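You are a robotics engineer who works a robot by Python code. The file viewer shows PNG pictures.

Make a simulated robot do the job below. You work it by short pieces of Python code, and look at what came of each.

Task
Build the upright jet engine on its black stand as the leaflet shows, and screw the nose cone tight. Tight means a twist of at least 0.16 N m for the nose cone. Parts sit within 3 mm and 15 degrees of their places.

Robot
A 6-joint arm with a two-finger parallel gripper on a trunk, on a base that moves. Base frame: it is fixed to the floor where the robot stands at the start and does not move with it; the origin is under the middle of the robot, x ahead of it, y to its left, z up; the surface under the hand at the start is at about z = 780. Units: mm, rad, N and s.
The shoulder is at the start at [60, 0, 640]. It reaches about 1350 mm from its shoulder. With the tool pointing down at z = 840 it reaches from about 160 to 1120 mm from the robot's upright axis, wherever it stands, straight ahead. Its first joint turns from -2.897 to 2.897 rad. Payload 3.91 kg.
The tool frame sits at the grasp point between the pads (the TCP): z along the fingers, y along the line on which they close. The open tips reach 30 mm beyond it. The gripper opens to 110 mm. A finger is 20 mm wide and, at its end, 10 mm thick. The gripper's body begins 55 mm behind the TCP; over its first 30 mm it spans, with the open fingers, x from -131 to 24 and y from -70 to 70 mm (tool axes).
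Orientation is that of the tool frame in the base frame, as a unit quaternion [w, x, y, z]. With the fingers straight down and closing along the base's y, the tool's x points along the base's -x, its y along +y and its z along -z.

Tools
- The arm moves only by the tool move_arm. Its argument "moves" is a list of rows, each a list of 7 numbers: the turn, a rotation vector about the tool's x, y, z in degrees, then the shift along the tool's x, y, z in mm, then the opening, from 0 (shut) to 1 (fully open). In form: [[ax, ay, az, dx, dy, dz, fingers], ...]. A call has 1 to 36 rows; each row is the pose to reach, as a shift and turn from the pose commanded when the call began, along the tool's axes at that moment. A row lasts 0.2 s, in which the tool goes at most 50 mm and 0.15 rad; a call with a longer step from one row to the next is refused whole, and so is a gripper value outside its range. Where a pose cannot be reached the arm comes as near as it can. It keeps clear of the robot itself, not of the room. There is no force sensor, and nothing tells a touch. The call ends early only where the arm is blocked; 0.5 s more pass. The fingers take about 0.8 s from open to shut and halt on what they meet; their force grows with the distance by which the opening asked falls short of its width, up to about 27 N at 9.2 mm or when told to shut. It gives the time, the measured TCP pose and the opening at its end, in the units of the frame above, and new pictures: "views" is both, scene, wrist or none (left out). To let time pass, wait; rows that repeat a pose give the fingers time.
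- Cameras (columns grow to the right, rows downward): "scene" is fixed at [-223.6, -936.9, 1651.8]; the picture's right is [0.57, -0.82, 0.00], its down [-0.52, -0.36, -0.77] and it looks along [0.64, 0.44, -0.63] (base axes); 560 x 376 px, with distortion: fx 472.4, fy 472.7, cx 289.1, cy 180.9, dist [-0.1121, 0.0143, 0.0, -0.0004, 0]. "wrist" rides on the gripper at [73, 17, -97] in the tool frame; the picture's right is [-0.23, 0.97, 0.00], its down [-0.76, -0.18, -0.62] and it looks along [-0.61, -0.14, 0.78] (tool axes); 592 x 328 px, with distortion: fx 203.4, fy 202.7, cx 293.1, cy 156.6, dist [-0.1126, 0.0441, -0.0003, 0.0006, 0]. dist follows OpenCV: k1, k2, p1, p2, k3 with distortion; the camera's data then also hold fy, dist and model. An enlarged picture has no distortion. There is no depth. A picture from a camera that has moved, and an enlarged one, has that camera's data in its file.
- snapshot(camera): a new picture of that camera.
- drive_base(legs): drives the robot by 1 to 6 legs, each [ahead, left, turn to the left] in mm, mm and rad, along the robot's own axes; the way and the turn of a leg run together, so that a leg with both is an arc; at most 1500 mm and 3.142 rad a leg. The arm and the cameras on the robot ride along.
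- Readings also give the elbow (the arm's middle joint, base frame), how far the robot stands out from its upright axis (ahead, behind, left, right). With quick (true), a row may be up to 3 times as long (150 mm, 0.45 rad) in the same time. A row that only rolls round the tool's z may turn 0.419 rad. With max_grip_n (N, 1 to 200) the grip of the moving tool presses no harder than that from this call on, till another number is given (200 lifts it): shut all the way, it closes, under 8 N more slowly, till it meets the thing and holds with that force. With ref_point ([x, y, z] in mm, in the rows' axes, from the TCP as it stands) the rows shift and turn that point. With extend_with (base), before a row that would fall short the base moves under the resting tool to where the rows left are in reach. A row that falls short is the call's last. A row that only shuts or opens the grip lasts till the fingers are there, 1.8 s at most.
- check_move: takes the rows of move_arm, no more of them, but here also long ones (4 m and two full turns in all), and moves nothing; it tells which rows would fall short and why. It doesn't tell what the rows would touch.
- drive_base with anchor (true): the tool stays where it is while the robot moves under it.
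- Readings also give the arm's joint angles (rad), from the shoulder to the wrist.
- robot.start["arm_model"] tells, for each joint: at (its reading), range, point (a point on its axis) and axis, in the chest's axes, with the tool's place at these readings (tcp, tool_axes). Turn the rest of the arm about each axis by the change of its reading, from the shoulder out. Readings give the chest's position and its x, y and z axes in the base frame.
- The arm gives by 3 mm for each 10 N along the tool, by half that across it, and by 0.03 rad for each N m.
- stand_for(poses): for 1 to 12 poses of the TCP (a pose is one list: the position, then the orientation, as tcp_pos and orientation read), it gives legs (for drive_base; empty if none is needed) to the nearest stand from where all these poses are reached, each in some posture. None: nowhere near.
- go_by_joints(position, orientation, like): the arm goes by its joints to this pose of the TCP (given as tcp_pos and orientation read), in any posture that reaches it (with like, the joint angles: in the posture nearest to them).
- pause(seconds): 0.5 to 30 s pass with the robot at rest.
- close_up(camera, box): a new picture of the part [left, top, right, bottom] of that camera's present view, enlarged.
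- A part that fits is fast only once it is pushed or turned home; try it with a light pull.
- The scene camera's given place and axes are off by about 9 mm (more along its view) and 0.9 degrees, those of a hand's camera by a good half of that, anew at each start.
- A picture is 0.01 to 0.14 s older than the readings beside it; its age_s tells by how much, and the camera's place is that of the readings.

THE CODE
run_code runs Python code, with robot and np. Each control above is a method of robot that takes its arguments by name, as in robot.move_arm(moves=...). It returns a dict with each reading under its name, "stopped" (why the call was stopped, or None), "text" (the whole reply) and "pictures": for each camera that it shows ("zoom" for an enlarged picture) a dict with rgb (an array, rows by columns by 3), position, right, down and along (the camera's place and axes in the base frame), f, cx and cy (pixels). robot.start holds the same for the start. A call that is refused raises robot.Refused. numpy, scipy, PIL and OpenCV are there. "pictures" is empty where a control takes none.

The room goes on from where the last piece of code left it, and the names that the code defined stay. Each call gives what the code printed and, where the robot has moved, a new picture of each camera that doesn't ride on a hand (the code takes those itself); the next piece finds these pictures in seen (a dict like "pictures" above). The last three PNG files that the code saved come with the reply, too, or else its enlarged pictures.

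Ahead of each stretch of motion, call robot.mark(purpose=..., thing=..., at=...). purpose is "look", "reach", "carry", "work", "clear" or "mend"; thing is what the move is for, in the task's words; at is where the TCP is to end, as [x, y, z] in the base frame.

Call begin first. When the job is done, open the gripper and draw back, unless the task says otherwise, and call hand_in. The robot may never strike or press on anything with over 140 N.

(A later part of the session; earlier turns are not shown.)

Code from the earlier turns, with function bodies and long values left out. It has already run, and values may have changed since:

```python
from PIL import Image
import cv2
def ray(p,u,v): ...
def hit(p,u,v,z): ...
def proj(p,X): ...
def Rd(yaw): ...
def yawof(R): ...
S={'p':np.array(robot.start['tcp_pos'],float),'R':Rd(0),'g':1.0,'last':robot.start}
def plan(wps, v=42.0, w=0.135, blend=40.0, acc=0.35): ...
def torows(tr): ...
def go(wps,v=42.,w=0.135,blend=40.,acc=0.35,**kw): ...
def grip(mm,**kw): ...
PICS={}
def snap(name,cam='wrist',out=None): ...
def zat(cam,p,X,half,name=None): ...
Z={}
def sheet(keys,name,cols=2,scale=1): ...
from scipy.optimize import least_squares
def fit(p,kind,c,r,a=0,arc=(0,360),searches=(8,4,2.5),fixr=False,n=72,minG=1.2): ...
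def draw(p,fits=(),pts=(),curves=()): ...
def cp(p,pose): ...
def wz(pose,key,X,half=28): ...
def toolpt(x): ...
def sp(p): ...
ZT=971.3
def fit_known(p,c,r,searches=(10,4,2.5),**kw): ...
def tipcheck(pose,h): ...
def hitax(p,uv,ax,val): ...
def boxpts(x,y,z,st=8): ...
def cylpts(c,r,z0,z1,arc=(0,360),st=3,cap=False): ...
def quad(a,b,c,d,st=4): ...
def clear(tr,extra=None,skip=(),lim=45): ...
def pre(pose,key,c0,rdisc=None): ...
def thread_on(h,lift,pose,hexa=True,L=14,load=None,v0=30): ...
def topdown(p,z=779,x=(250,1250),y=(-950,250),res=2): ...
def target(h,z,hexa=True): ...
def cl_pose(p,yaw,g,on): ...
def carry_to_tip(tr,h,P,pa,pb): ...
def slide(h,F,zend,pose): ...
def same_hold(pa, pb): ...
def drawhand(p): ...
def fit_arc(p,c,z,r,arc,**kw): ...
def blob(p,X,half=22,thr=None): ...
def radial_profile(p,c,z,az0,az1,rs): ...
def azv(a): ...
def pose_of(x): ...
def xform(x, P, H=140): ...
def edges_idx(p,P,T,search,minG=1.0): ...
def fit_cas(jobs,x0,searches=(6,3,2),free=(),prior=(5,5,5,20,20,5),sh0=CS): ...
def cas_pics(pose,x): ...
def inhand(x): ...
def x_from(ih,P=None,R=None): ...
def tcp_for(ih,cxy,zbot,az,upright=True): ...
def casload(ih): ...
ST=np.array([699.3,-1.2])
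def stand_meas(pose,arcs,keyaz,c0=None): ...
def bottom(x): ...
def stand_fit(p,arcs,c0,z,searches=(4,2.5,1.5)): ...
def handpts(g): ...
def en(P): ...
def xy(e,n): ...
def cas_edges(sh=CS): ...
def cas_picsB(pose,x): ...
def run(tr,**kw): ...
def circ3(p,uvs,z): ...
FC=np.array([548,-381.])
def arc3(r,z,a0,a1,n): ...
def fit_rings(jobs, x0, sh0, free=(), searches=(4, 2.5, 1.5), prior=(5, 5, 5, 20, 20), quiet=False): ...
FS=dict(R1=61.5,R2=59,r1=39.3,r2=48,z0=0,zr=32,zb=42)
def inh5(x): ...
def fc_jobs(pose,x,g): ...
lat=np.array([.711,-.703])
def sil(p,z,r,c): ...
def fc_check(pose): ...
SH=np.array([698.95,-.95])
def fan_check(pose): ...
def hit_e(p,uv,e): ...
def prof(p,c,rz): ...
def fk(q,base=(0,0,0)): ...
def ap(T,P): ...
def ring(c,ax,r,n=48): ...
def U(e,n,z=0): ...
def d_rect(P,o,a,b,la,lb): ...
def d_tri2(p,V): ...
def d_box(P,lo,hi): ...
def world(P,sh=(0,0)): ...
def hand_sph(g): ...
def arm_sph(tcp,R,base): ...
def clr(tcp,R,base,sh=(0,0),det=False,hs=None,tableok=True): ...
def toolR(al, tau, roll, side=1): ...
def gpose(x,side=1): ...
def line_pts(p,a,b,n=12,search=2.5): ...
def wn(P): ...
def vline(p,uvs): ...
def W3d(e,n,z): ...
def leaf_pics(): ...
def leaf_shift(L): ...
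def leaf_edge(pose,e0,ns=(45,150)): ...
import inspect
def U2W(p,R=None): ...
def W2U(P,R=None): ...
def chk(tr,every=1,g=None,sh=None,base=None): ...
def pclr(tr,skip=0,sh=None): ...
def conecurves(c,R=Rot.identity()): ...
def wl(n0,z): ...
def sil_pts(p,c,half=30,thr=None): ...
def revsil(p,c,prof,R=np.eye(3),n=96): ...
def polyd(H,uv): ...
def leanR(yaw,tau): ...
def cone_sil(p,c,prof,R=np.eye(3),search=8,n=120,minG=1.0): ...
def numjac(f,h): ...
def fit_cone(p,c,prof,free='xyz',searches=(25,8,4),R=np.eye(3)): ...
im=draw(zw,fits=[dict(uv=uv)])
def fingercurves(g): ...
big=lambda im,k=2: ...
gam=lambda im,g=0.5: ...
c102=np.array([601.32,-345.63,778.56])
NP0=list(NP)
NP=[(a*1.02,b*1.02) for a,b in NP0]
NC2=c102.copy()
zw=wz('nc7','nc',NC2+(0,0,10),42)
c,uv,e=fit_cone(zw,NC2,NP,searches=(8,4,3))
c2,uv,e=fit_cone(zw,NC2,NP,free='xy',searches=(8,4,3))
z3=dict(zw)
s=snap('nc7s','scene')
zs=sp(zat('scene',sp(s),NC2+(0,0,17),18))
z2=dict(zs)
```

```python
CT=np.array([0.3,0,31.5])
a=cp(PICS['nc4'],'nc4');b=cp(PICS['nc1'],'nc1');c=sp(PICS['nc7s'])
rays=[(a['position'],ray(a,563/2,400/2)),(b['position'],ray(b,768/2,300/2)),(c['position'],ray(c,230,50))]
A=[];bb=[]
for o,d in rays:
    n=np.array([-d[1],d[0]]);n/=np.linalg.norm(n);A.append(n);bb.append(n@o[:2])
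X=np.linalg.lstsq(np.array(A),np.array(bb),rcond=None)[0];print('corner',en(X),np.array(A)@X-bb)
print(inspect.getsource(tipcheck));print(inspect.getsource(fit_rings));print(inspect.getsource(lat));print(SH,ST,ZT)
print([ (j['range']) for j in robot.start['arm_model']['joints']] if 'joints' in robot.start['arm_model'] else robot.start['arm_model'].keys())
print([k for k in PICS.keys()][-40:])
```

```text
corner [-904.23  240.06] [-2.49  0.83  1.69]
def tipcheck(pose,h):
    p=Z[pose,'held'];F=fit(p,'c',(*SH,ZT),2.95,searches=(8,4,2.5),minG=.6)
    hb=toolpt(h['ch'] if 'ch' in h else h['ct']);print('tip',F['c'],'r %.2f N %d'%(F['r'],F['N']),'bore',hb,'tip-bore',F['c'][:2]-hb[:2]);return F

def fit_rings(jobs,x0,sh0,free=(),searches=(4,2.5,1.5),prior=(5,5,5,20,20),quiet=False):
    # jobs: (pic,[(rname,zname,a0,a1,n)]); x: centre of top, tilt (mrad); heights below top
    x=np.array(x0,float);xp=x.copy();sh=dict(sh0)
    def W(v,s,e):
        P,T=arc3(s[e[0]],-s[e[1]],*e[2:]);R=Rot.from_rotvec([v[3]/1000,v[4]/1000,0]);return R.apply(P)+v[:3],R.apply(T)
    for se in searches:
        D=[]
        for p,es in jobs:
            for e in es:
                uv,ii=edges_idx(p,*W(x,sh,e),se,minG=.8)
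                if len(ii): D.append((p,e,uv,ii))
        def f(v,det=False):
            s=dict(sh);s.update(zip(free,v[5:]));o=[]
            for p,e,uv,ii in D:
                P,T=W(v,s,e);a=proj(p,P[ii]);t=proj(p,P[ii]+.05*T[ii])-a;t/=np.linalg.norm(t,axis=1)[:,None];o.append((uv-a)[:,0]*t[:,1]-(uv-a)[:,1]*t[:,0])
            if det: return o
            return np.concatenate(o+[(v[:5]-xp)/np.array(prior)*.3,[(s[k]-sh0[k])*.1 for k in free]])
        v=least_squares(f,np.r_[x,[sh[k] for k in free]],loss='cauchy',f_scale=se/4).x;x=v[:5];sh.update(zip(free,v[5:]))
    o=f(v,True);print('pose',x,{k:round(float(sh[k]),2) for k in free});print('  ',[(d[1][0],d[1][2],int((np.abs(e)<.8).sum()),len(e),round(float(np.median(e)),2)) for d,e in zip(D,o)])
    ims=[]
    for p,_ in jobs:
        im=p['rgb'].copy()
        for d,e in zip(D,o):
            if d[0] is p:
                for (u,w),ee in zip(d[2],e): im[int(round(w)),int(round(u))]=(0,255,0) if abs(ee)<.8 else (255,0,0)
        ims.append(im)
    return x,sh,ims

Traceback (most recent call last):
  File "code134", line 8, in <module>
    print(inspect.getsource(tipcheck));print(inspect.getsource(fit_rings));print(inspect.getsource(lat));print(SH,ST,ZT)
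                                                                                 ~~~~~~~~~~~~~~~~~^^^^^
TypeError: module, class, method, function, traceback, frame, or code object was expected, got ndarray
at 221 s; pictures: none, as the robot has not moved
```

```python
print(SH,ST,ZT,robot.start['arm_model'].keys())
YA=168.
HV=np.r_[SH[:2],ZT+46+31.5]-Rd(YA).apply([0.3,0,0])
d=HV[:2]-S['p'][:2];d/=np.linalg.norm(d)
wps=[(S['p']+(0,0,50),None,0),(np.r_[HV[:2]-d*130,1050],150,0),(HV,YA,0)]
tr=plan(wps,v=44,w=0.14,blend=70)
chk([(a,b,31/110) for a,b,c in tr],2)
print(robot.check_move(moves=torows(tr))['text'])
robot.mark(purpose='carry',thing='nose cone',at=[float(SH[0]),float(SH[1]),float(ZT+31.5)])
r=run(tr);print(r['text'])
w=snap('sc1','wrist','/tmp/w.png')
zw=wz('sc1','nc',toolpt((0,0,45)),42)
c,uv,e=fit_cone(zw,toolpt(CT),NP,free='xy',searches=(4,3));print(S['R'].inv().apply(c-S['p']),e,len(uv))
zt=wz('sc1','tip',np.r_[SH[:2],ZT-4],27)
sheet([draw(zw,fits=[dict(uv=uv)]),draw(zt,pts=[np.r_[SH[:2],ZT]])],'/tmp/a.png')
```

```text
[698.95  -0.95] [699.3  -1.2] 971.3 dict_keys(['at', 'range', 'point', 'axis', 'slides', 'tcp', 'tool_axes'])
0 [ 236. -125.  817.] q5 1.12 over 0 []
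2 [ 226. -126.  867.] q5 1.21 over 0 []
4 [ 182. -133.  906.] q5 1.28 over 0 []
6 [ 136. -141.  944.] q5 1.34 over 0 []
8 [  91. -148.  982.] q5 1.41 over 0 []
10 [  46. -155. 1020.] q5 1.48 over 0 []
12 [ -11. -164. 1045.] q5 1.53 over 0 []
14 [ -89. -177. 1049.] q5 1.54 over 0 []
16 [-118. -181. 1049.] q5 1.54 over 0 []
every row is in reach
t 225.4 tcp [697.3, -0.2, 1051.2] cmd [ 698.66   -0.89 1048.8 ] yaw 168.1 rerr [-0.35 -0.08  0.07] grip 30.5 q [-0.002, 0.066, 0.0, 1.534, -0.003, 1.539, -2.932] 
t: 225.4
tcp_pos: [697.3, -0.2, 1051.2]
orientation: [0.003, 0.995, -0.104, 0.001]
grip_width: 30.5
joint angles: [-0.002, 0.066, 0.0, 1.534, -0.003, 1.539, -2.932]
elbow: [145.1, -0.7, 1227.9]
joints allow a turn about the tool's z of: [5.934, 0.0]
robot x, y, heading: [0.1, 2.1, -0.005]
stands out: [794.0, 305.0, 305.0, 305.0]
chest position: [63.1, -0.1, 639.4]
chest axes: [[1.0, 0.0, -0.0033], [0.0, 1.0, 0.0], [0.0033, 0.0, 1.0]]
[ 0.49  0.14 31.5 ] 1.095678162257496 93
Traceback (most recent call last):
  File "code135", line 15, in <module>
    sheet([draw(zw,fits=[dict(uv=uv)]),draw(zt,pts=[np.r_[SH[:2],ZT]])],'/tmp/a.png')
           ~~~~^^^^^^^^^^^^^^^^^^^^^^^
  File "code13", line 49, in draw
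    for u,v in F['uv']: im[int(round(v)),int(round(u))]=(0,255,0)
                        ~~^^^^^^^^^^^^^^^^^^^^^^^^^^^^^
IndexError: index 330 is out of bounds for axis 0 with size 328
at 225 s; pictures: scene, w.png
```

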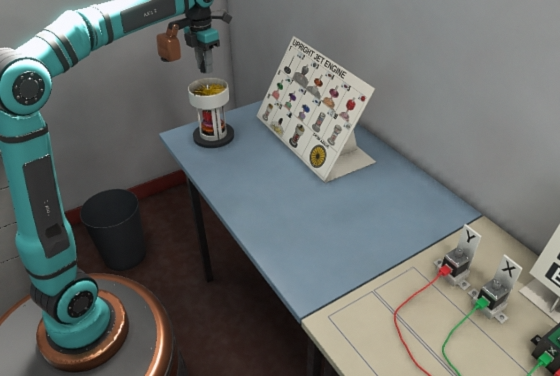

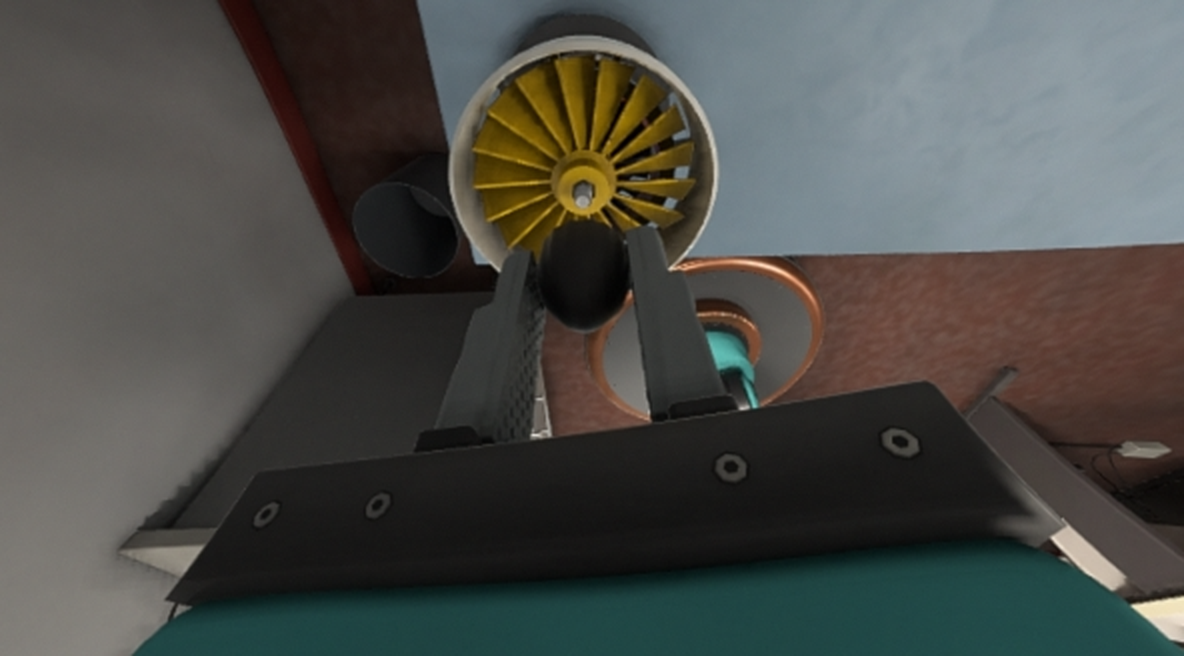

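```python
_draw=draw
def draw(p,fits=(),pts=(),curves=()):
    H,W=p['rgb'].shape[:2]
    return _draw(p,[dict(uv=[q for q in F['uv'] if 0<=q[0]<W-1 and 0<=q[1]<H-1]) for F in fits],pts,curves)
print(robot.start['arm_model']['range'])
zt=wz('sc1','tip',np.r_[SH[:2],ZT-4],20)
Ft=fit(zt,'c',(*SH,ZT),2.95,searches=(10,4,2.5),minG=.6);print('tip',Ft['c'],Ft['r'],Ft['N'],Ft['rms'])
Fh=fit(zt,'c',(*SH,959),12,searches=(10,4,2.5),minG=.6);print('hub',Fh['c'],Fh['r'],Fh['N'],Fh['rms'])
zr=wz('sc1','ring',np.r_[SH[:2],962],80)
Image.fromarray(big(draw(zt,fits=[Ft,Fh],pts=[np.r_[SH[:2],ZT]]))).save('/tmp/a.png')
a=np.linspace(0,2*np.pi,100)
Image.fromarray(big(draw(zr,curves=[np.c_[SH[0]+r_*np.cos(a),SH[1]+r_*np.sin(a),np.full(100,962)] for r_ in(55,60,65)]))).save('/tmp/b.png')
```

```text
[[-2.86234, 2.86234], [-1.46608, 2.05949], [0.0, 0.0], [0.03491, 2.56563], [-2.86234, 2.86234], [-2.00713, 2.00713], [-3.00197, 3.00197]]
tip [698.69   0.02 971.3 ] 3.462522949138066 28 0.36810000734229764
hub [698.83  -0.93 959.  ] 12.052005088124712 20 0.44106996503919976
at 225 s; pictures: a.png, b.png
```

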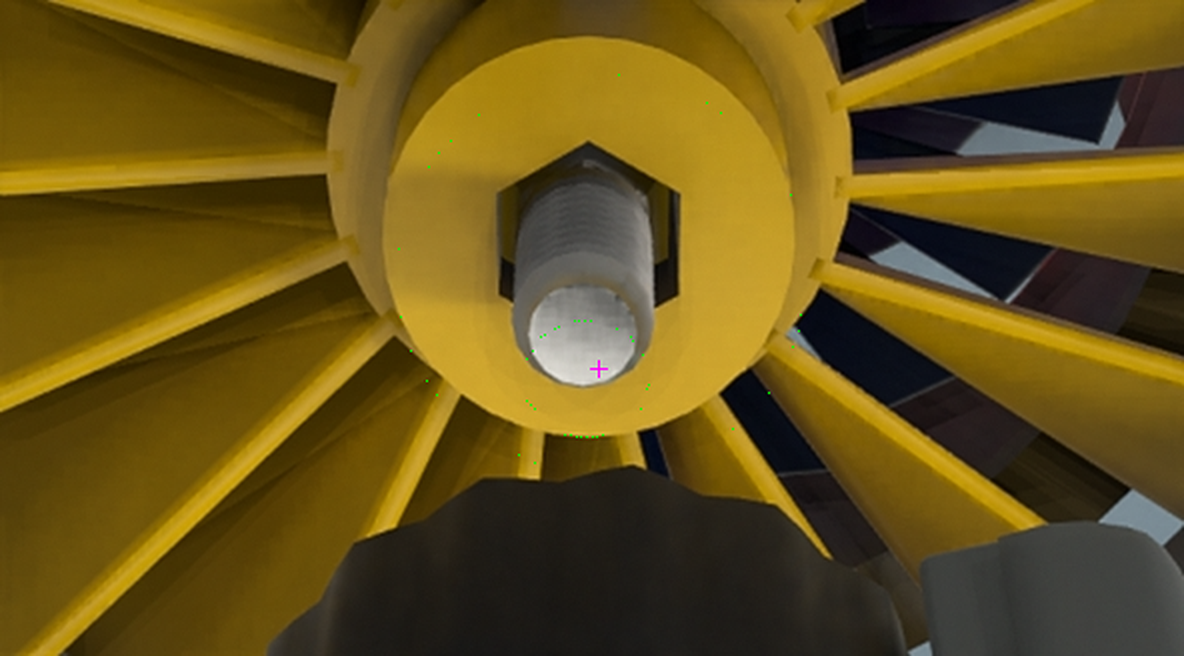

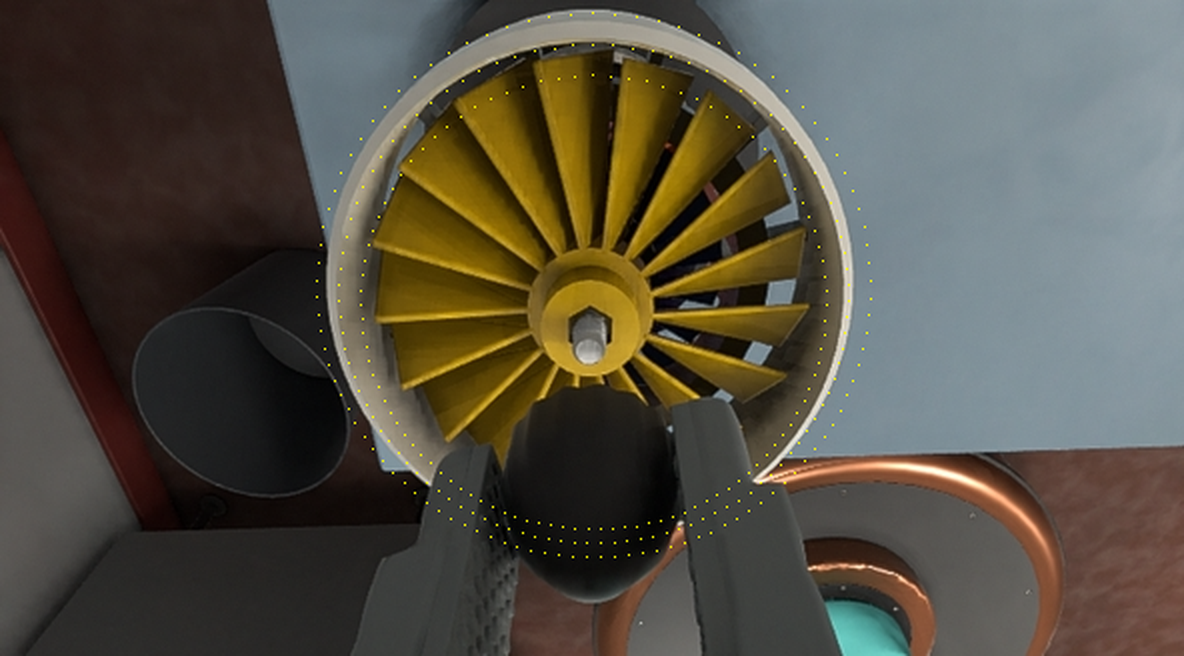

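```python
c0=hit(zt,588/2,237/2,959);ch,Fh=fit_known(zt,c0,12,searches=(5,3,2),minG=.6);print('hub known r',ch,Fh['N'],Fh['rms'])
Fh2=fit(zt,'c',c0,12,searches=(5,3,2),minG=.6);print('hub z fixed',Fh2['c'],Fh2['r'],Fh2['N'])
c1=hit(zt,583/2,336/2,ZT);Ft=fit(zt,'c',c1,2.95,searches=(3,2),minG=.6);print('tip',Ft['c'],Ft['r'],Ft['N'],Ft['rms'])
print('cone base',toolpt(CT))
# fan case rim
for r0 in(58.5,60,61):
    F=fit(zr,'c',np.r_[Fh2['c'][:2],962],r0,searches=(2.5,1.5),n=120);print(r0,F['c'],F['r'],F['N'],F['rms'])
zr2=wz('sc1','ring2',np.r_[SH[0]+30,SH[1]+50,962],28);zr3=wz('sc1','ring3',np.r_[SH[0]+62,SH[1]-8,962],28)
sheet([draw(zt,fits=[Ft,Fh]),draw(zr,fits=[F]),zr2['rgb'],zr3['rgb']],'/tmp/a.png')
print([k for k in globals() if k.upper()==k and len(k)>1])
```

```text
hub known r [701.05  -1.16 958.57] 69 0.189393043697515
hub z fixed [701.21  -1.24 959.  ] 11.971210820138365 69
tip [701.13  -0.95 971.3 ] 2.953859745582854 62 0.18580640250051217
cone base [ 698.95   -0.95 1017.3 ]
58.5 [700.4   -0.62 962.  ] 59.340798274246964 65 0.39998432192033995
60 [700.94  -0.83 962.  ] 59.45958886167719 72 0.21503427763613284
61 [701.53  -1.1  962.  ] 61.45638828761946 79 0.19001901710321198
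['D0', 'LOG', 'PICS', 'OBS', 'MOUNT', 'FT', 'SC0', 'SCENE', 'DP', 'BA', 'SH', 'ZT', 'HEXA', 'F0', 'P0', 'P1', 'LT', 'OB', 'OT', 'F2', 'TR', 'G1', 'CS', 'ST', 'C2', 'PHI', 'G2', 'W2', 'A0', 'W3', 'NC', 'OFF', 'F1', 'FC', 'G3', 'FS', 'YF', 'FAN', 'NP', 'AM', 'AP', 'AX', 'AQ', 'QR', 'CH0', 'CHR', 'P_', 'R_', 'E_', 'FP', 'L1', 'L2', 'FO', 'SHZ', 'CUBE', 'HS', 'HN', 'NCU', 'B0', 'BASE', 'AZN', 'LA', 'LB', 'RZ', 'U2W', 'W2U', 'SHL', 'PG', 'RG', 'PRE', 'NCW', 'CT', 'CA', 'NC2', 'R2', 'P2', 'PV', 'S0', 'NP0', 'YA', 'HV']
at 225 s; pictures: a.png
```

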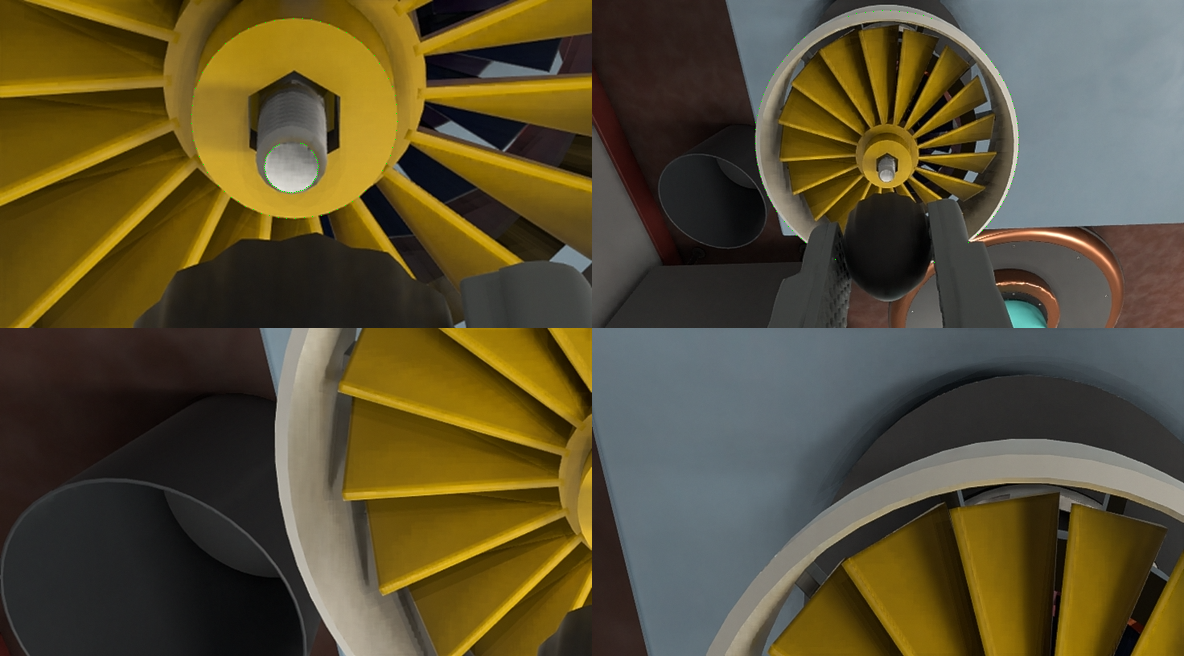

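```python
print(FS,FC if not isinstance(FC,dict) else FC.keys())
def rimjobs(pose,c,zt_=962,offs=(-95,-48,0,48,95),half=30):
    az=yawof(PICS[pose]['cmd'][1])+180;jobs=[]
    for o in offs:
        a=az+o;X=np.r_[c[0]+60*np.cos(np.radians(a)),c[1]+60*np.sin(np.radians(a)),zt_]
        u,v=proj(cp(PICS[pose],pose),X)[0]
        if not(0<u<592 and -5<v<328): continue
        p=wz(pose,'rim%d'%o,X,half);jobs.append((p,[('ro','z0',a-24,a+24,40),('ri','z0',a-24,a+24,40)]))
    return jobs
jobs=rimjobs('sc1',(701.05,-.9))
x,shp,ims=fit_rings(jobs,[701.05,-.9,961.6,0,0],dict(ro=62,ri=59.5,z0=0),free=('ro','ri'),searches=(6,3,2),prior=(5,5,.05,3,3))
sheet(ims,'/tmp/a.png')
```

```text
{'R1': 61.5, 'R2': 58.9, 'r1': 39.95, 'r2': 48.05, 'z0': 0, 'zr': 31.4, 'zb': 42} [ 548. -381.]
pose [701.14  -1.18 961.6    0.44  -9.66] {'ro': 61.63, 'ri': 59.13}
   [('ro', np.float64(229.0), 40, 40, 0.15), ('ri', np.float64(229.0), 0, 29, -2.24), ('ro', np.float64(276.0), 33, 37, -0.1), ('ri', np.float64(276.0), 30, 40, 0.18), ('ro', np.float64(324.0), 34, 37, -0.33), ('ri', np.float64(324.0), 26, 40, 0.65), ('ro', np.float64(372.0), 39, 40, 0.24), ('ri', np.float64(372.0), 10, 40, -1.42), ('ro', np.float64(419.0), 39, 40, 0.09), ('ri', np.float64(419.0), 5, 15, -1.48)]
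at 225 s; pictures: a.png
```

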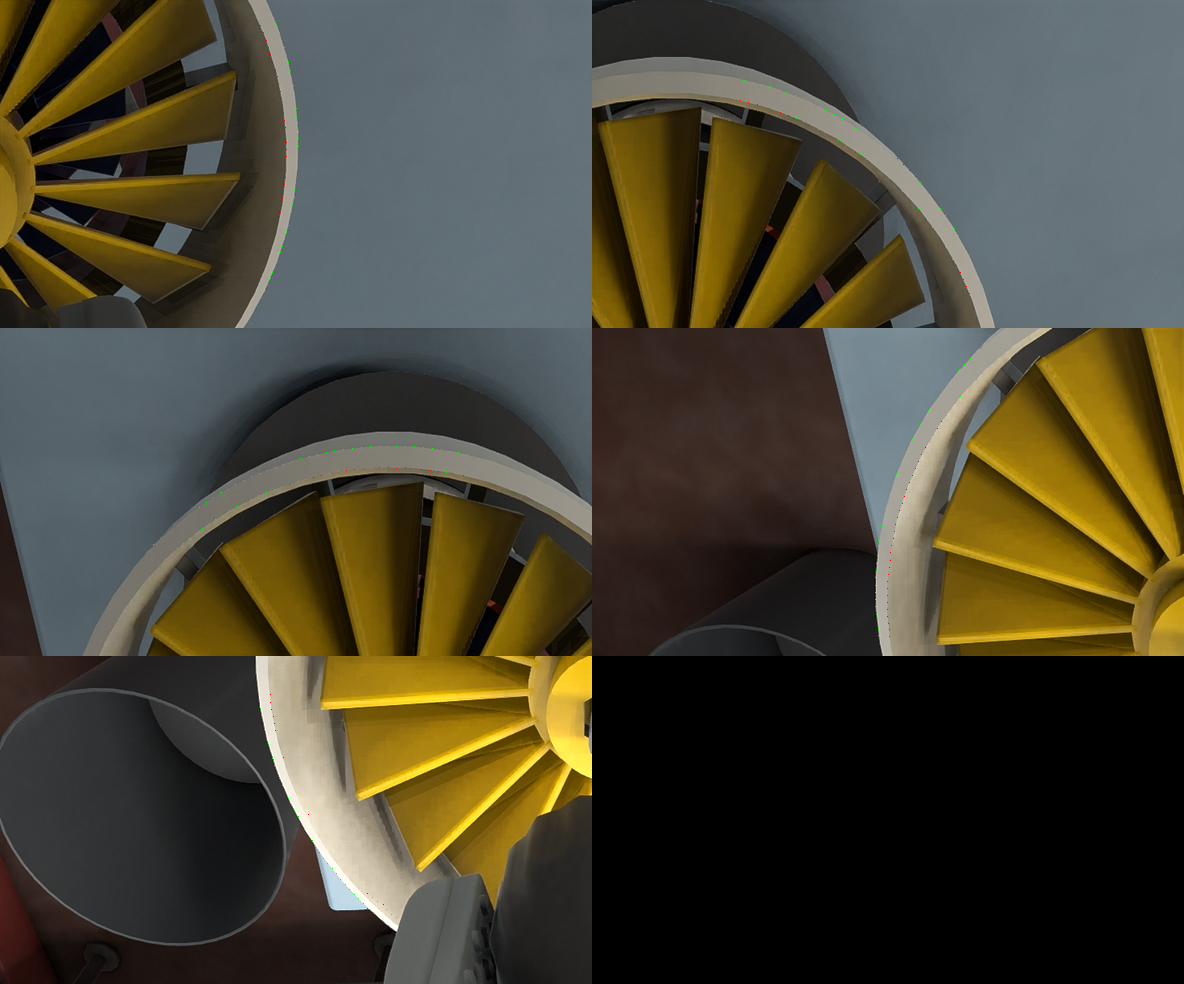

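```python
def rimfit(pose,c,z=961.8,offs=(-95,-48,0,48,95),half=30,searches=(6,3,2),tilt=3):
    jobs=rimjobs(pose,c,z,offs,half)
    return fit_rings(jobs,[c[0],c[1],z,0,0],dict(ro=61.5,ri=58.9,z0=0),searches=searches,prior=(5,5,5,tilt,tilt))
x1,_,_=rimfit('sc1',(701.05,-.9))
TIP1=np.array([701.03,-0.9,971.0]);DR=TIP1-x1[:3];print('tip-rim',DR)
r=go([(np.r_[700.6,-0.9,971+3+31.5]-np.r_[S['R'].apply([0.4,0.05,0])[:2],0],None,0)],v=16,acc=0.4)
w=snap('sc2','wrist','/tmp/w.png')
x2,_,ims=rimfit('sc2',(700.6,-.9),searches=(12,5,2.5,2),half=36)
zw=wz('sc2','nc',toolpt((0,0,22)),42)
c,uv,e=fit_cone(zw,toolpt(CT),NP,free='xy',searches=(4,3));print('cone in tool',S['R'].inv().apply(c-S['p']),e,len(uv))
print('tip',x2[:3]+DR,'cone base',c)
sheet(ims+[draw(zw,fits=[dict(uv=uv)])],'/tmp/a.png')
```

```text
pose [701.3   -1.26 961.92   1.12  -7.45] {}
   [('ro', np.float64(229.0), 40, 40, 0.09), ('ri', np.float64(229.0), 0, 16, -2.2), ('ro', np.float64(276.0), 32, 36, 0.11), ('ri', np.float64(276.0), 26, 40, -0.45), ('ro', np.float64(324.0), 34, 38, -0.01), ('ri', np.float64(324.0), 37, 40, 0.13), ('ro', np.float64(372.0), 39, 40, 0.18), ('ri', np.float64(372.0), 2, 35, -1.81), ('ro', np.float64(419.0), 39, 40, -0.01), ('ri', np.float64(419.0), 5, 21, 0.49)]
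tip-rim [-0.27  0.36  9.08]
t 227.2 tcp [700.4, -0.4, 1006.4] cmd [ 700.22   -0.77 1005.5 ] yaw 168.1 rerr [-0.35 -0.08  0.07] grip 30.5 q [0.0, 0.07, 0.0, 1.609, -0.003, 1.461, -2.934] 
pose [700.14  -0.54 963.08 -12.81   0.32] {}
   [('ro', np.float64(229.0), 0, 6, 1.23), ('ri', np.float64(229.0), 40, 40, 0.01), ('ro', np.float64(276.0), 20, 38, 0.1), ('ri', np.float64(276.0), 40, 40, 0.01), ('ro', np.float64(324.0), 38, 40, -0.37), ('ri', np.float64(324.0), 40, 40, 0.31), ('ro', np.float64(372.0), 40, 40, 0.17), ('ri', np.float64(372.0), 6, 24, -1.21), ('ro', np.float64(419.0), 35, 36, -0.04), ('ri', np.float64(419.0), 15, 31, -0.25)]
cone in tool [ 0.68  0.05 31.5 ] 0.8757311821669165 108
tip [699.87  -0.18 972.16] cone base [700.87  -0.96 974.  ]
at 227 s; pictures: scene, w.png, a.png
```

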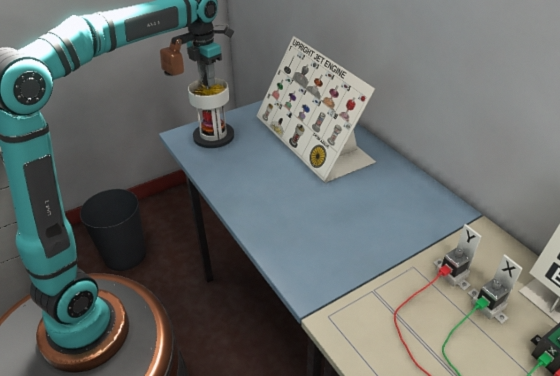

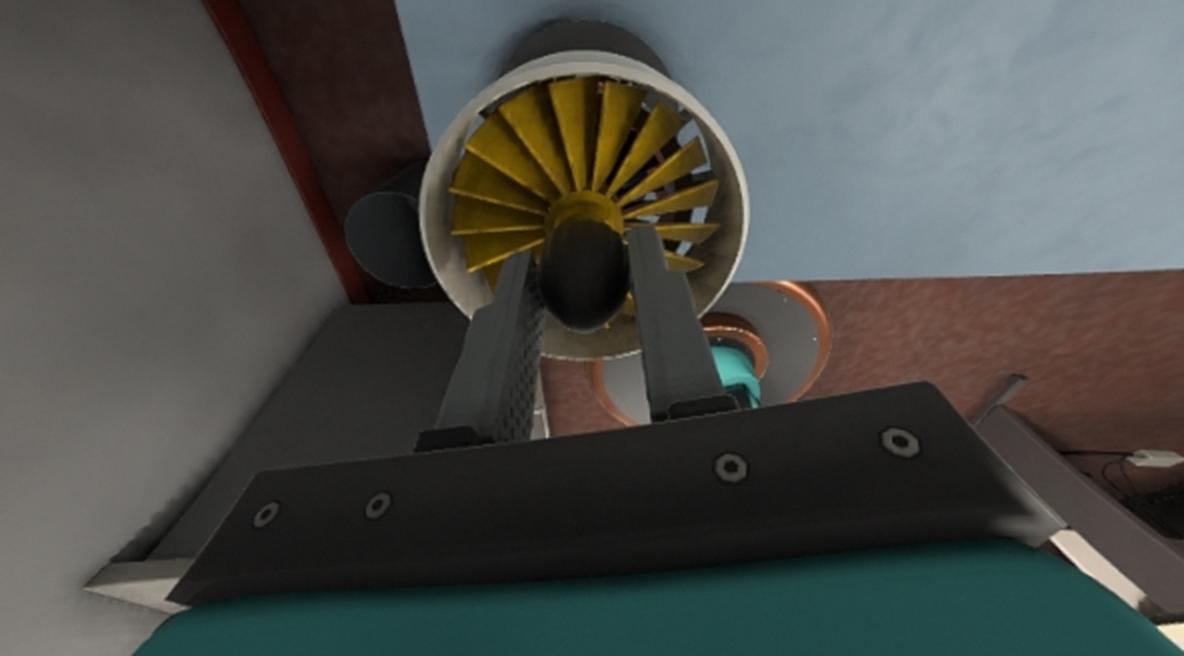

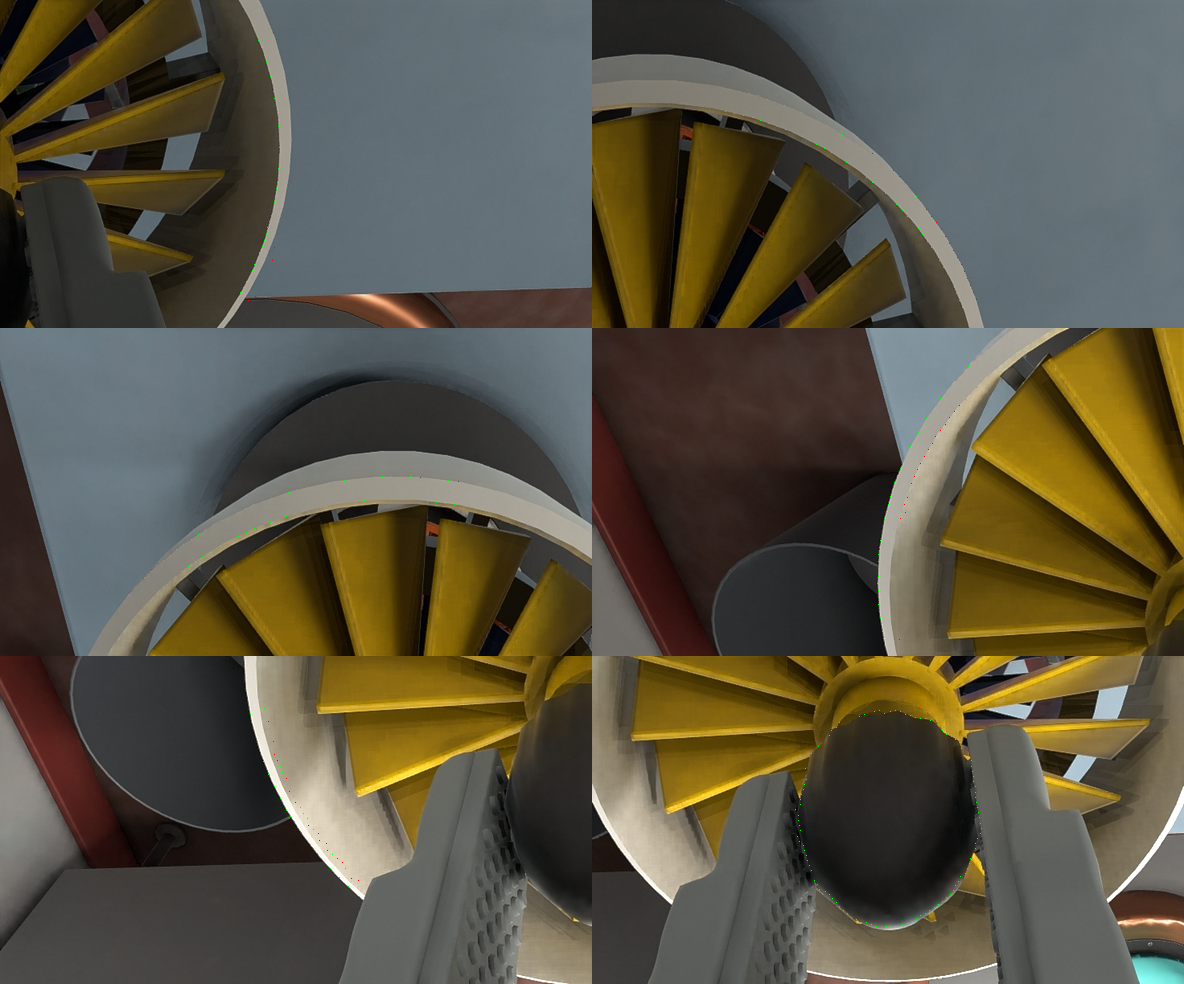

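```python
def rimjobs(pose,c,zt_=962,offs=(-95,-48,0,48,95,180),half=36):
    az=yawof(PICS[pose]['cmd'][1])+180;jobs=[]
    for o in offs:
        a=az+o+(13 if o!=180 else 13);X=np.r_[c[0]+60*np.cos(np.radians(a)),c[1]+60*np.sin(np.radians(a)),zt_]
        u,v=proj(cp(PICS[pose],pose),X)[0]
        if not(0<u<592 and -5<v<328): continue
        if (pose,'rm%d'%o) not in Z: wz(pose,'rm%d'%o,X,half)
        d=22 if o!=180 else 16
        jobs.append((Z[pose,'rm%d'%o],[('ro','z0',a-d,a+d,40)]))
    return jobs
def rimfit(pose,c,z=961.8,offs=(-95,-48,0,48,95,180),half=36,searches=(6,3,2),tilt=1.5):
    return fit_rings(rimjobs(pose,c,z,offs,half),[c[0],c[1],z,0,0],dict(ro=61.5,z0=0),searches=searches,prior=(5,5,5,tilt,tilt))
x2,_,ims=rimfit('sc2',(700.2,-1.4),963,searches=(7,4,2.5,2))
sheet(ims,'/tmp/a.png')
zw=wz('sc2','nc',toolpt((0,0,18)),34)
z7=Z['nc7','nc']
uv7=cone_sil(z7,PICS['nc7']['cmd'][0]+PICS['nc7']['cmd'][1].apply(CT),NP,search=4)
# same tool-frame rays drawn into the present picture
R7=PICS['nc7']['cmd'][1];D=[S['R'].apply(R7.inv().apply(ray(z7,*q))) for q in uv7]
z3=dict(zw);z3['rgb']=gam(zw['rgb'],.6)
Image.fromarray(big(draw(z3,curves=[zw['position']+np.array(D)*100]))).save('/tmp/b.png')
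```

```text
pose [700.1   -0.53 961.86   4.36 -12.72] {}
   [('ro', np.float64(244.0), 39, 40, -0.05), ('ro', np.float64(291.0), 33, 37, -0.02), ('ro', np.float64(339.0), 40, 40, -0.06), ('ro', np.float64(387.0), 40, 40, 0.19), ('ro', np.float64(434.0), 25, 27, -0.39), ('ro', np.float64(525.0), 21, 23, 0.17)]
at 227 s; pictures: a.png, b.png
```

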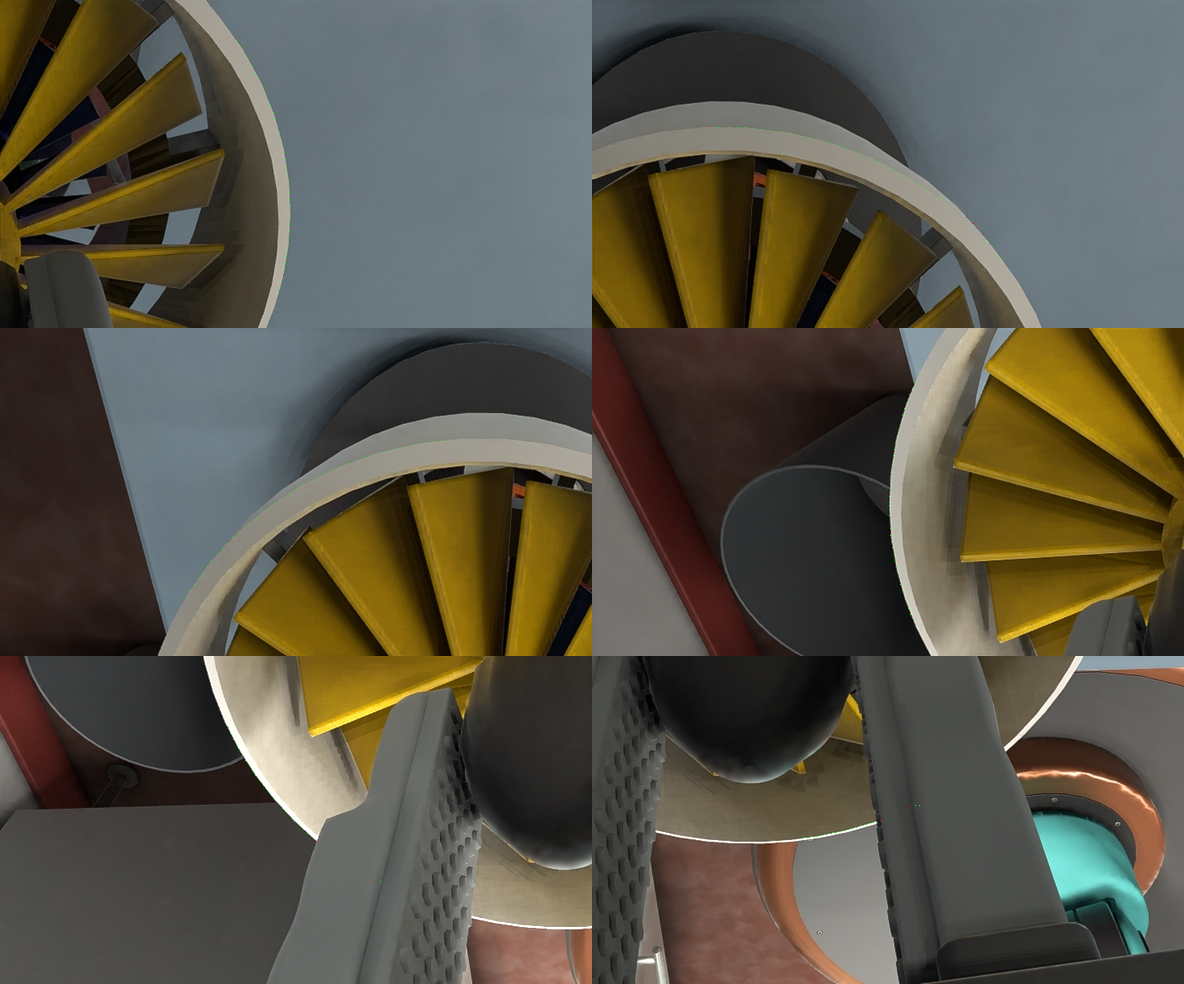

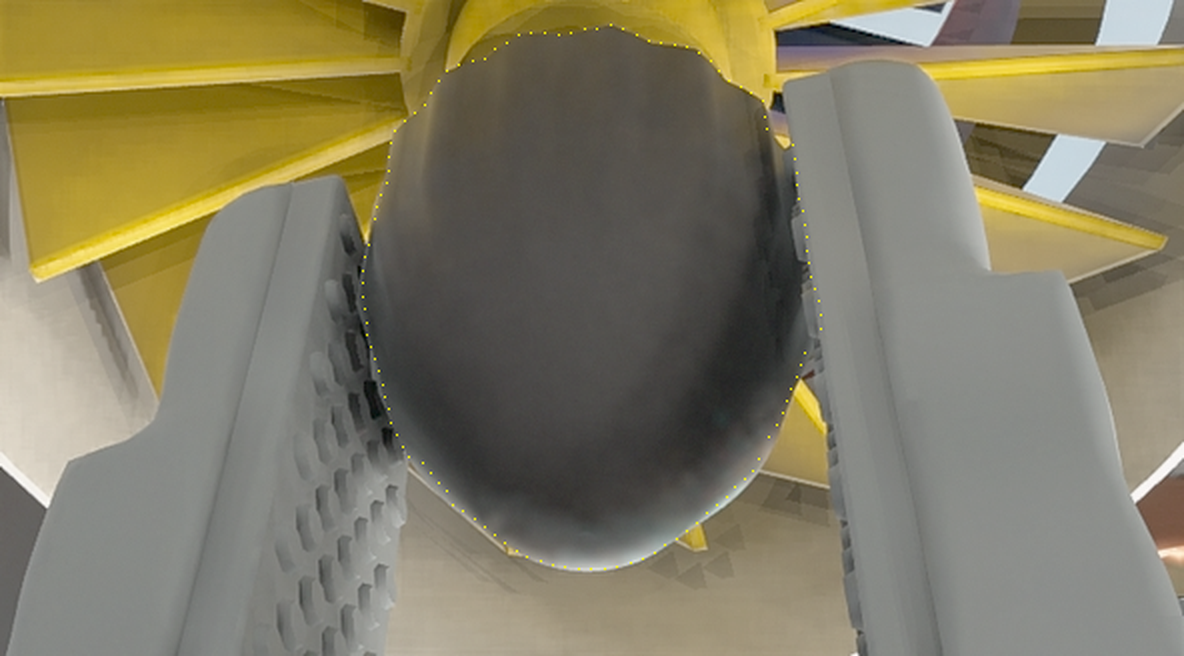

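```python
az=YA+180
jobs=[(Z['sc1','rim%d'%o],[('ro','z0',az+o-24,az+o+24,40)]) for o in(-95,-48,0,48,95)]
x1,_,_=fit_rings(jobs,[701.3,-1.2,961.9,0,0],dict(ro=61.5,z0=0),searches=(3,2),prior=(5,5,5,1.5,1.5))
DR=TIP1-x1[:3];print(DR);tip=x2[:3]+DR;print('tip',tip,'cone',toolpt(CT))
def state(pose,c=None,save=None,cone=True):
    snap(pose,'wrist');c=AXI if c is None else c
    x,_,ims=rimfit(pose,c,961.9,searches=(10,5,2.5,2))
    out=dict(rim=x);msg='rim-tcp %s'%np.round(x[:3]-S['p'],2)
    if cone:
        zw=wz(pose,'nc',toolpt((0,0,22)),42);ims.append(zw['rgb'])
    print(msg)
    if save: sheet(ims[-2:],save)
    return out
AXI=tip[:2].copy()
d=tip[:2]-toolpt(CT)[:2]
r=go([(np.r_[S['p'][:2]+d,971+1.5+31.5],None,0),(np.r_[S['p'][:2]+d,971-3.5+31.5],None,0)],v=2.5,acc=0.6,blend=0.5)
o=state('sc3',save='/tmp/a.png')
s=snap('sc3s','scene');zs=sp(zat('scene',sp(s),np.r_[AXI,975],18));Image.fromarray(big(gam(zs['rgb'],.7))).save('/tmp/b.png')
```

```text
pose [701.29  -1.25 961.87   2.32  -3.92] {}
   [('ro', 229.0, 40, 40, 0.01), ('ro', 276.0, 33, 37, 0.04), ('ro', 324.0, 34, 38, 0.02), ('ro', 372.0, 40, 40, -0.01), ('ro', 419.0, 40, 40, 0.03)]
[-0.26  0.35  9.13]
tip [699.84  -0.17 970.98] cone [700.51  -0.83 974.  ]
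t 228.4 tcp [699.0, 0.7, 1001.1] cmd [699.55  -0.11 999.  ] yaw 168.1 rerr [-0.35 -0.08  0.07] grip 30.5 q [-0.003, 0.07, 0.0, 1.621, -0.005, 1.449, -2.93] 
pose [700.22  -0.62 959.85  19.58   9.81] {}
   [('ro', np.float64(244.0), 8, 17, 0.87), ('ro', np.float64(291.0), 3, 19, -1.58), ('ro', np.float64(339.0), 40, 40, 0.26), ('ro', np.float64(387.0), 40, 40, -0.13), ('ro', np.float64(434.0), 26, 27, 0.29), ('ro', np.float64(525.0), 20, 23, -0.23)]
rim-tcp [  0.67  -0.51 -39.15]
at 228 s; pictures: scene, a.png, b.png
```

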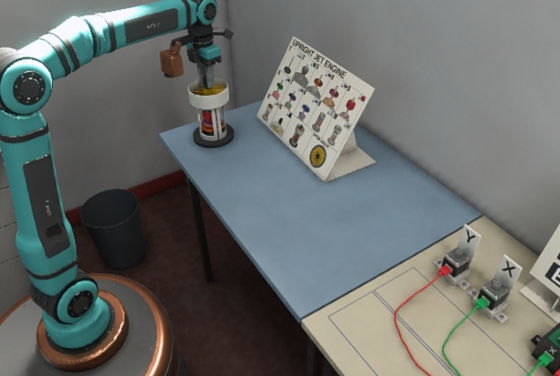

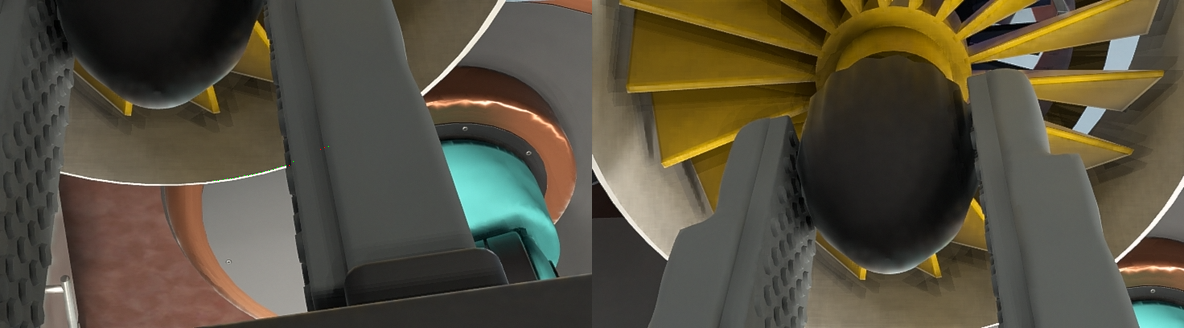

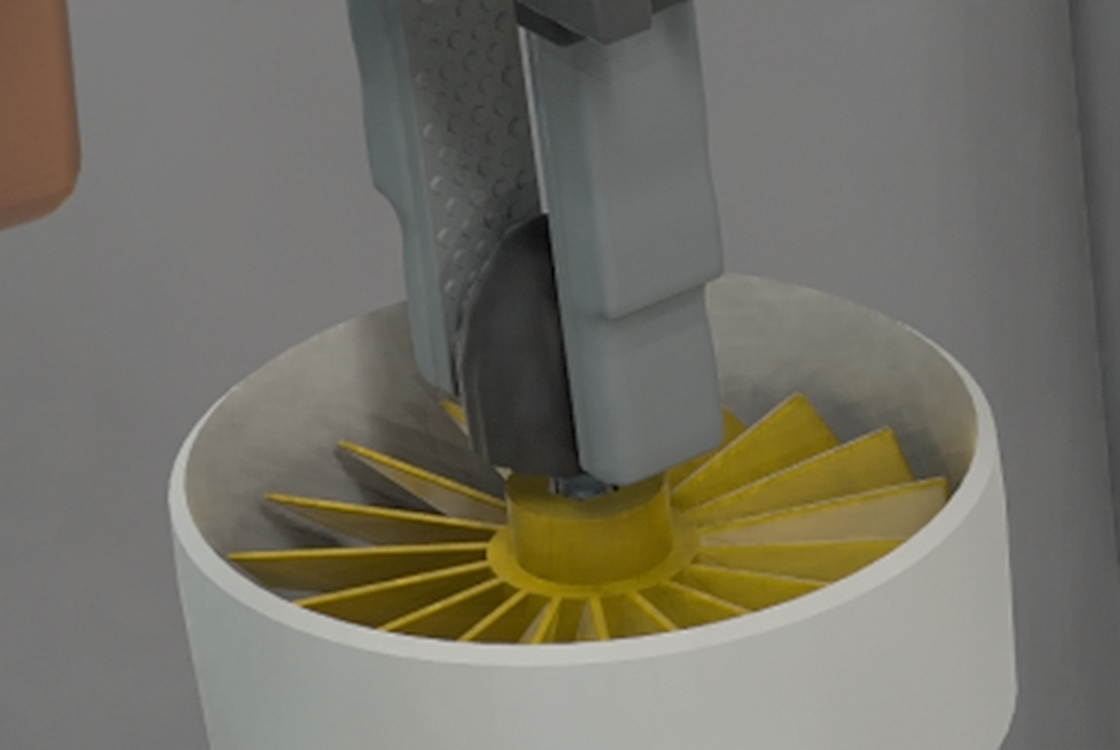

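```python
from scipy.ndimage import map_coordinates,gaussian_filter
from scipy.optimize import minimize
def rim_score_setup(jobs):
    D=[]
    for p,es in jobs:
        g=p['rgb'].astype(float)[:,:,0]
        D.append((p,{s_:gaussian_filter(g,s_) for s_ in(3.,1.2)},es[0][2:]))
    return D
def rim_score(D,c,sig):
    tot=0
    for p,G,(a0,a1,n) in D:
        P,T=arc3(61.5,0,a0,a1,n);N=P/61.5;P=P+c
        a=proj(p,P);b=proj(p,P+.05*N)-a;b/=np.linalg.norm(b,axis=1)[:,None]
        f=lambda q:map_coordinates(G[sig],[q[:,1],q[:,0]],order=1,mode='nearest')
        tot+=np.mean(np.tanh((f(a-b*sig)-f(a+b*sig))/15))
    return tot
def rimfit2(pose,c,z=961.9,offs=(-108,-70,70,108,167),half=36,quiet=True):
    az=yawof(PICS[pose]['cmd'][1])+180;jobs=[]
    for o in offs+(-13,):
        a=az+o+13;X=np.r_[c[0]+60*np.cos(np.radians(a)),c[1]+60*np.sin(np.radians(a)),z]
        if (pose,'rn%d'%o) not in Z: wz(pose,'rn%d'%o,X,half)
        d={167:9,108:10,-108:20,-13:24}.get(o,18);a+={108:-14,167:11}.get(o,0)
        jobs.append((Z[pose,'rn%d'%o],[('ro','z0',a-d,a+d,30)]))
    D=rim_score_setup(jobs[:-1]);best=[]
    for dx in np.arange(-2,2.1,1):
        for dy in np.arange(-2,2.1,1):
            for dz in np.arange(-4,4.1,1):
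                cc=np.array([c[0]+dx,c[1]+dy,z+dz]);best.append((rim_score(D,cc,3.),*cc))
    best.sort(reverse=True);res=[]
    for b in best[:3]:
        r_=minimize(lambda x:-rim_score(D,x,3.),b[1:],method='Nelder-Mead',options=dict(xatol=.03,fatol=1e-3,initial_simplex=np.array(b[1:])+np.r_[np.zeros((1,3)),np.eye(3)*.5]));res.append((r_.fun,*r_.x))
    c0=min(res)[1:]
    import io,contextlib
    buf=io.StringIO()
    with contextlib.redirect_stdout(buf): x,_,ims=fit_rings(jobs,[*c0,0,0],dict(ro=61.5,z0=0),searches=(3,2,2),prior=(5,5,5,.7,.7))
    import re
    n=[(int(a),int(b)) for a,b in re.findall(r"\), (\d+), (\d+),",buf.getvalue())]
    print('  rim',np.round(x,2),'start',np.round(c0,1),n)
    return x,ims
x3,ims=rimfit2('sc3',AXI);print(x3[:3]-S['p']);sheet(ims,'/tmp/a.png')
```

```text
rim [700.28  -1.34 961.71   3.45  -2.65] start [701.   -1.2 963. ] [(30, 30), (24, 27), (30, 30), (25, 25), (17, 22), (29, 30)]
[  0.73  -1.23 -37.29]
at 228 s; pictures: a.png
```

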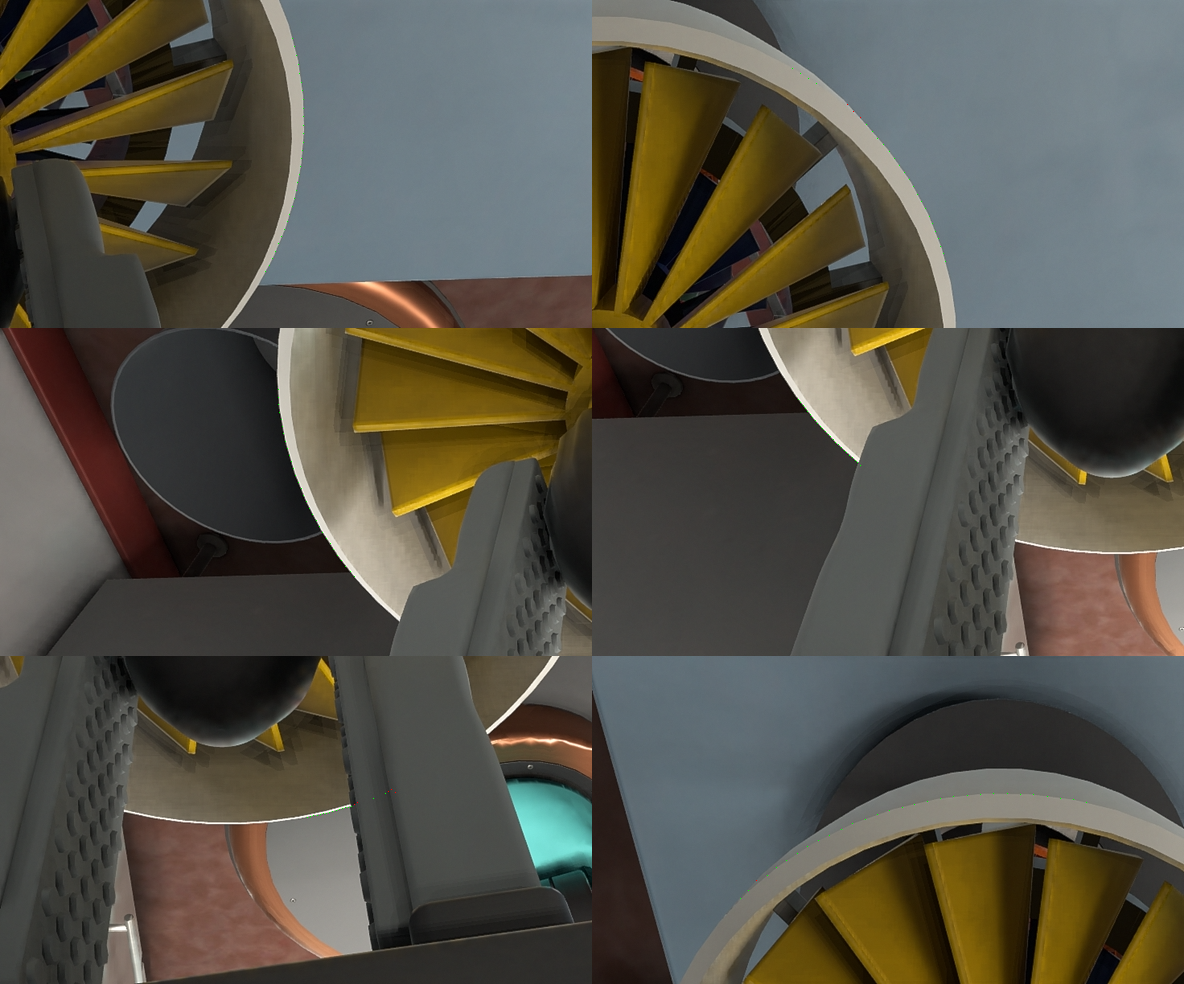

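```python
def state(pose,save=None,z=961.9):
    snap(pose,'wrist');x,ims=rimfit2(pose,AXI,z)
    zw=wz(pose,'nc',toolpt((0,0,22)),42)
    print('  rim-tcp',np.round(x[:3]-S['p'],2),'tip-tcp xy',np.round((x[:3]+DR-S['p'])[:2],2))
    if save: sheet([ims[0],zw['rgb']],save)
    return x
r=go([(S['p']+(0.1,-0.3,-4),None,0)],v=2,acc=0.6)
x4=state('sc4','/tmp/a.png')
s=snap('sc4s','scene');zs=sp(zat('scene',sp(s),np.r_[AXI,975],18));Image.fromarray(big(gam(zs['rgb'],.7))).save('/tmp/b.png')
```

```text
t 229.4 tcp [700.0, 0.6, 997.6] cmd [699.65  -0.41 995.  ] yaw 168.2 rerr [-0.24 -0.09  0.18] grip 30.5 q [-0.002, 0.07, 0.0, 1.627, -0.003, 1.443, -2.934] 
  rim [700.26  -0.95 960.13   0.94  -1.35] start [700.9  -0.9 961.4] [(30, 30), (24, 27), (30, 30), (25, 25), (19, 21), (27, 30)]
  rim-tcp [  0.61  -0.54 -34.87] tip-tcp xy [ 0.35 -0.18]
at 229 s; pictures: scene, a.png, b.png
```

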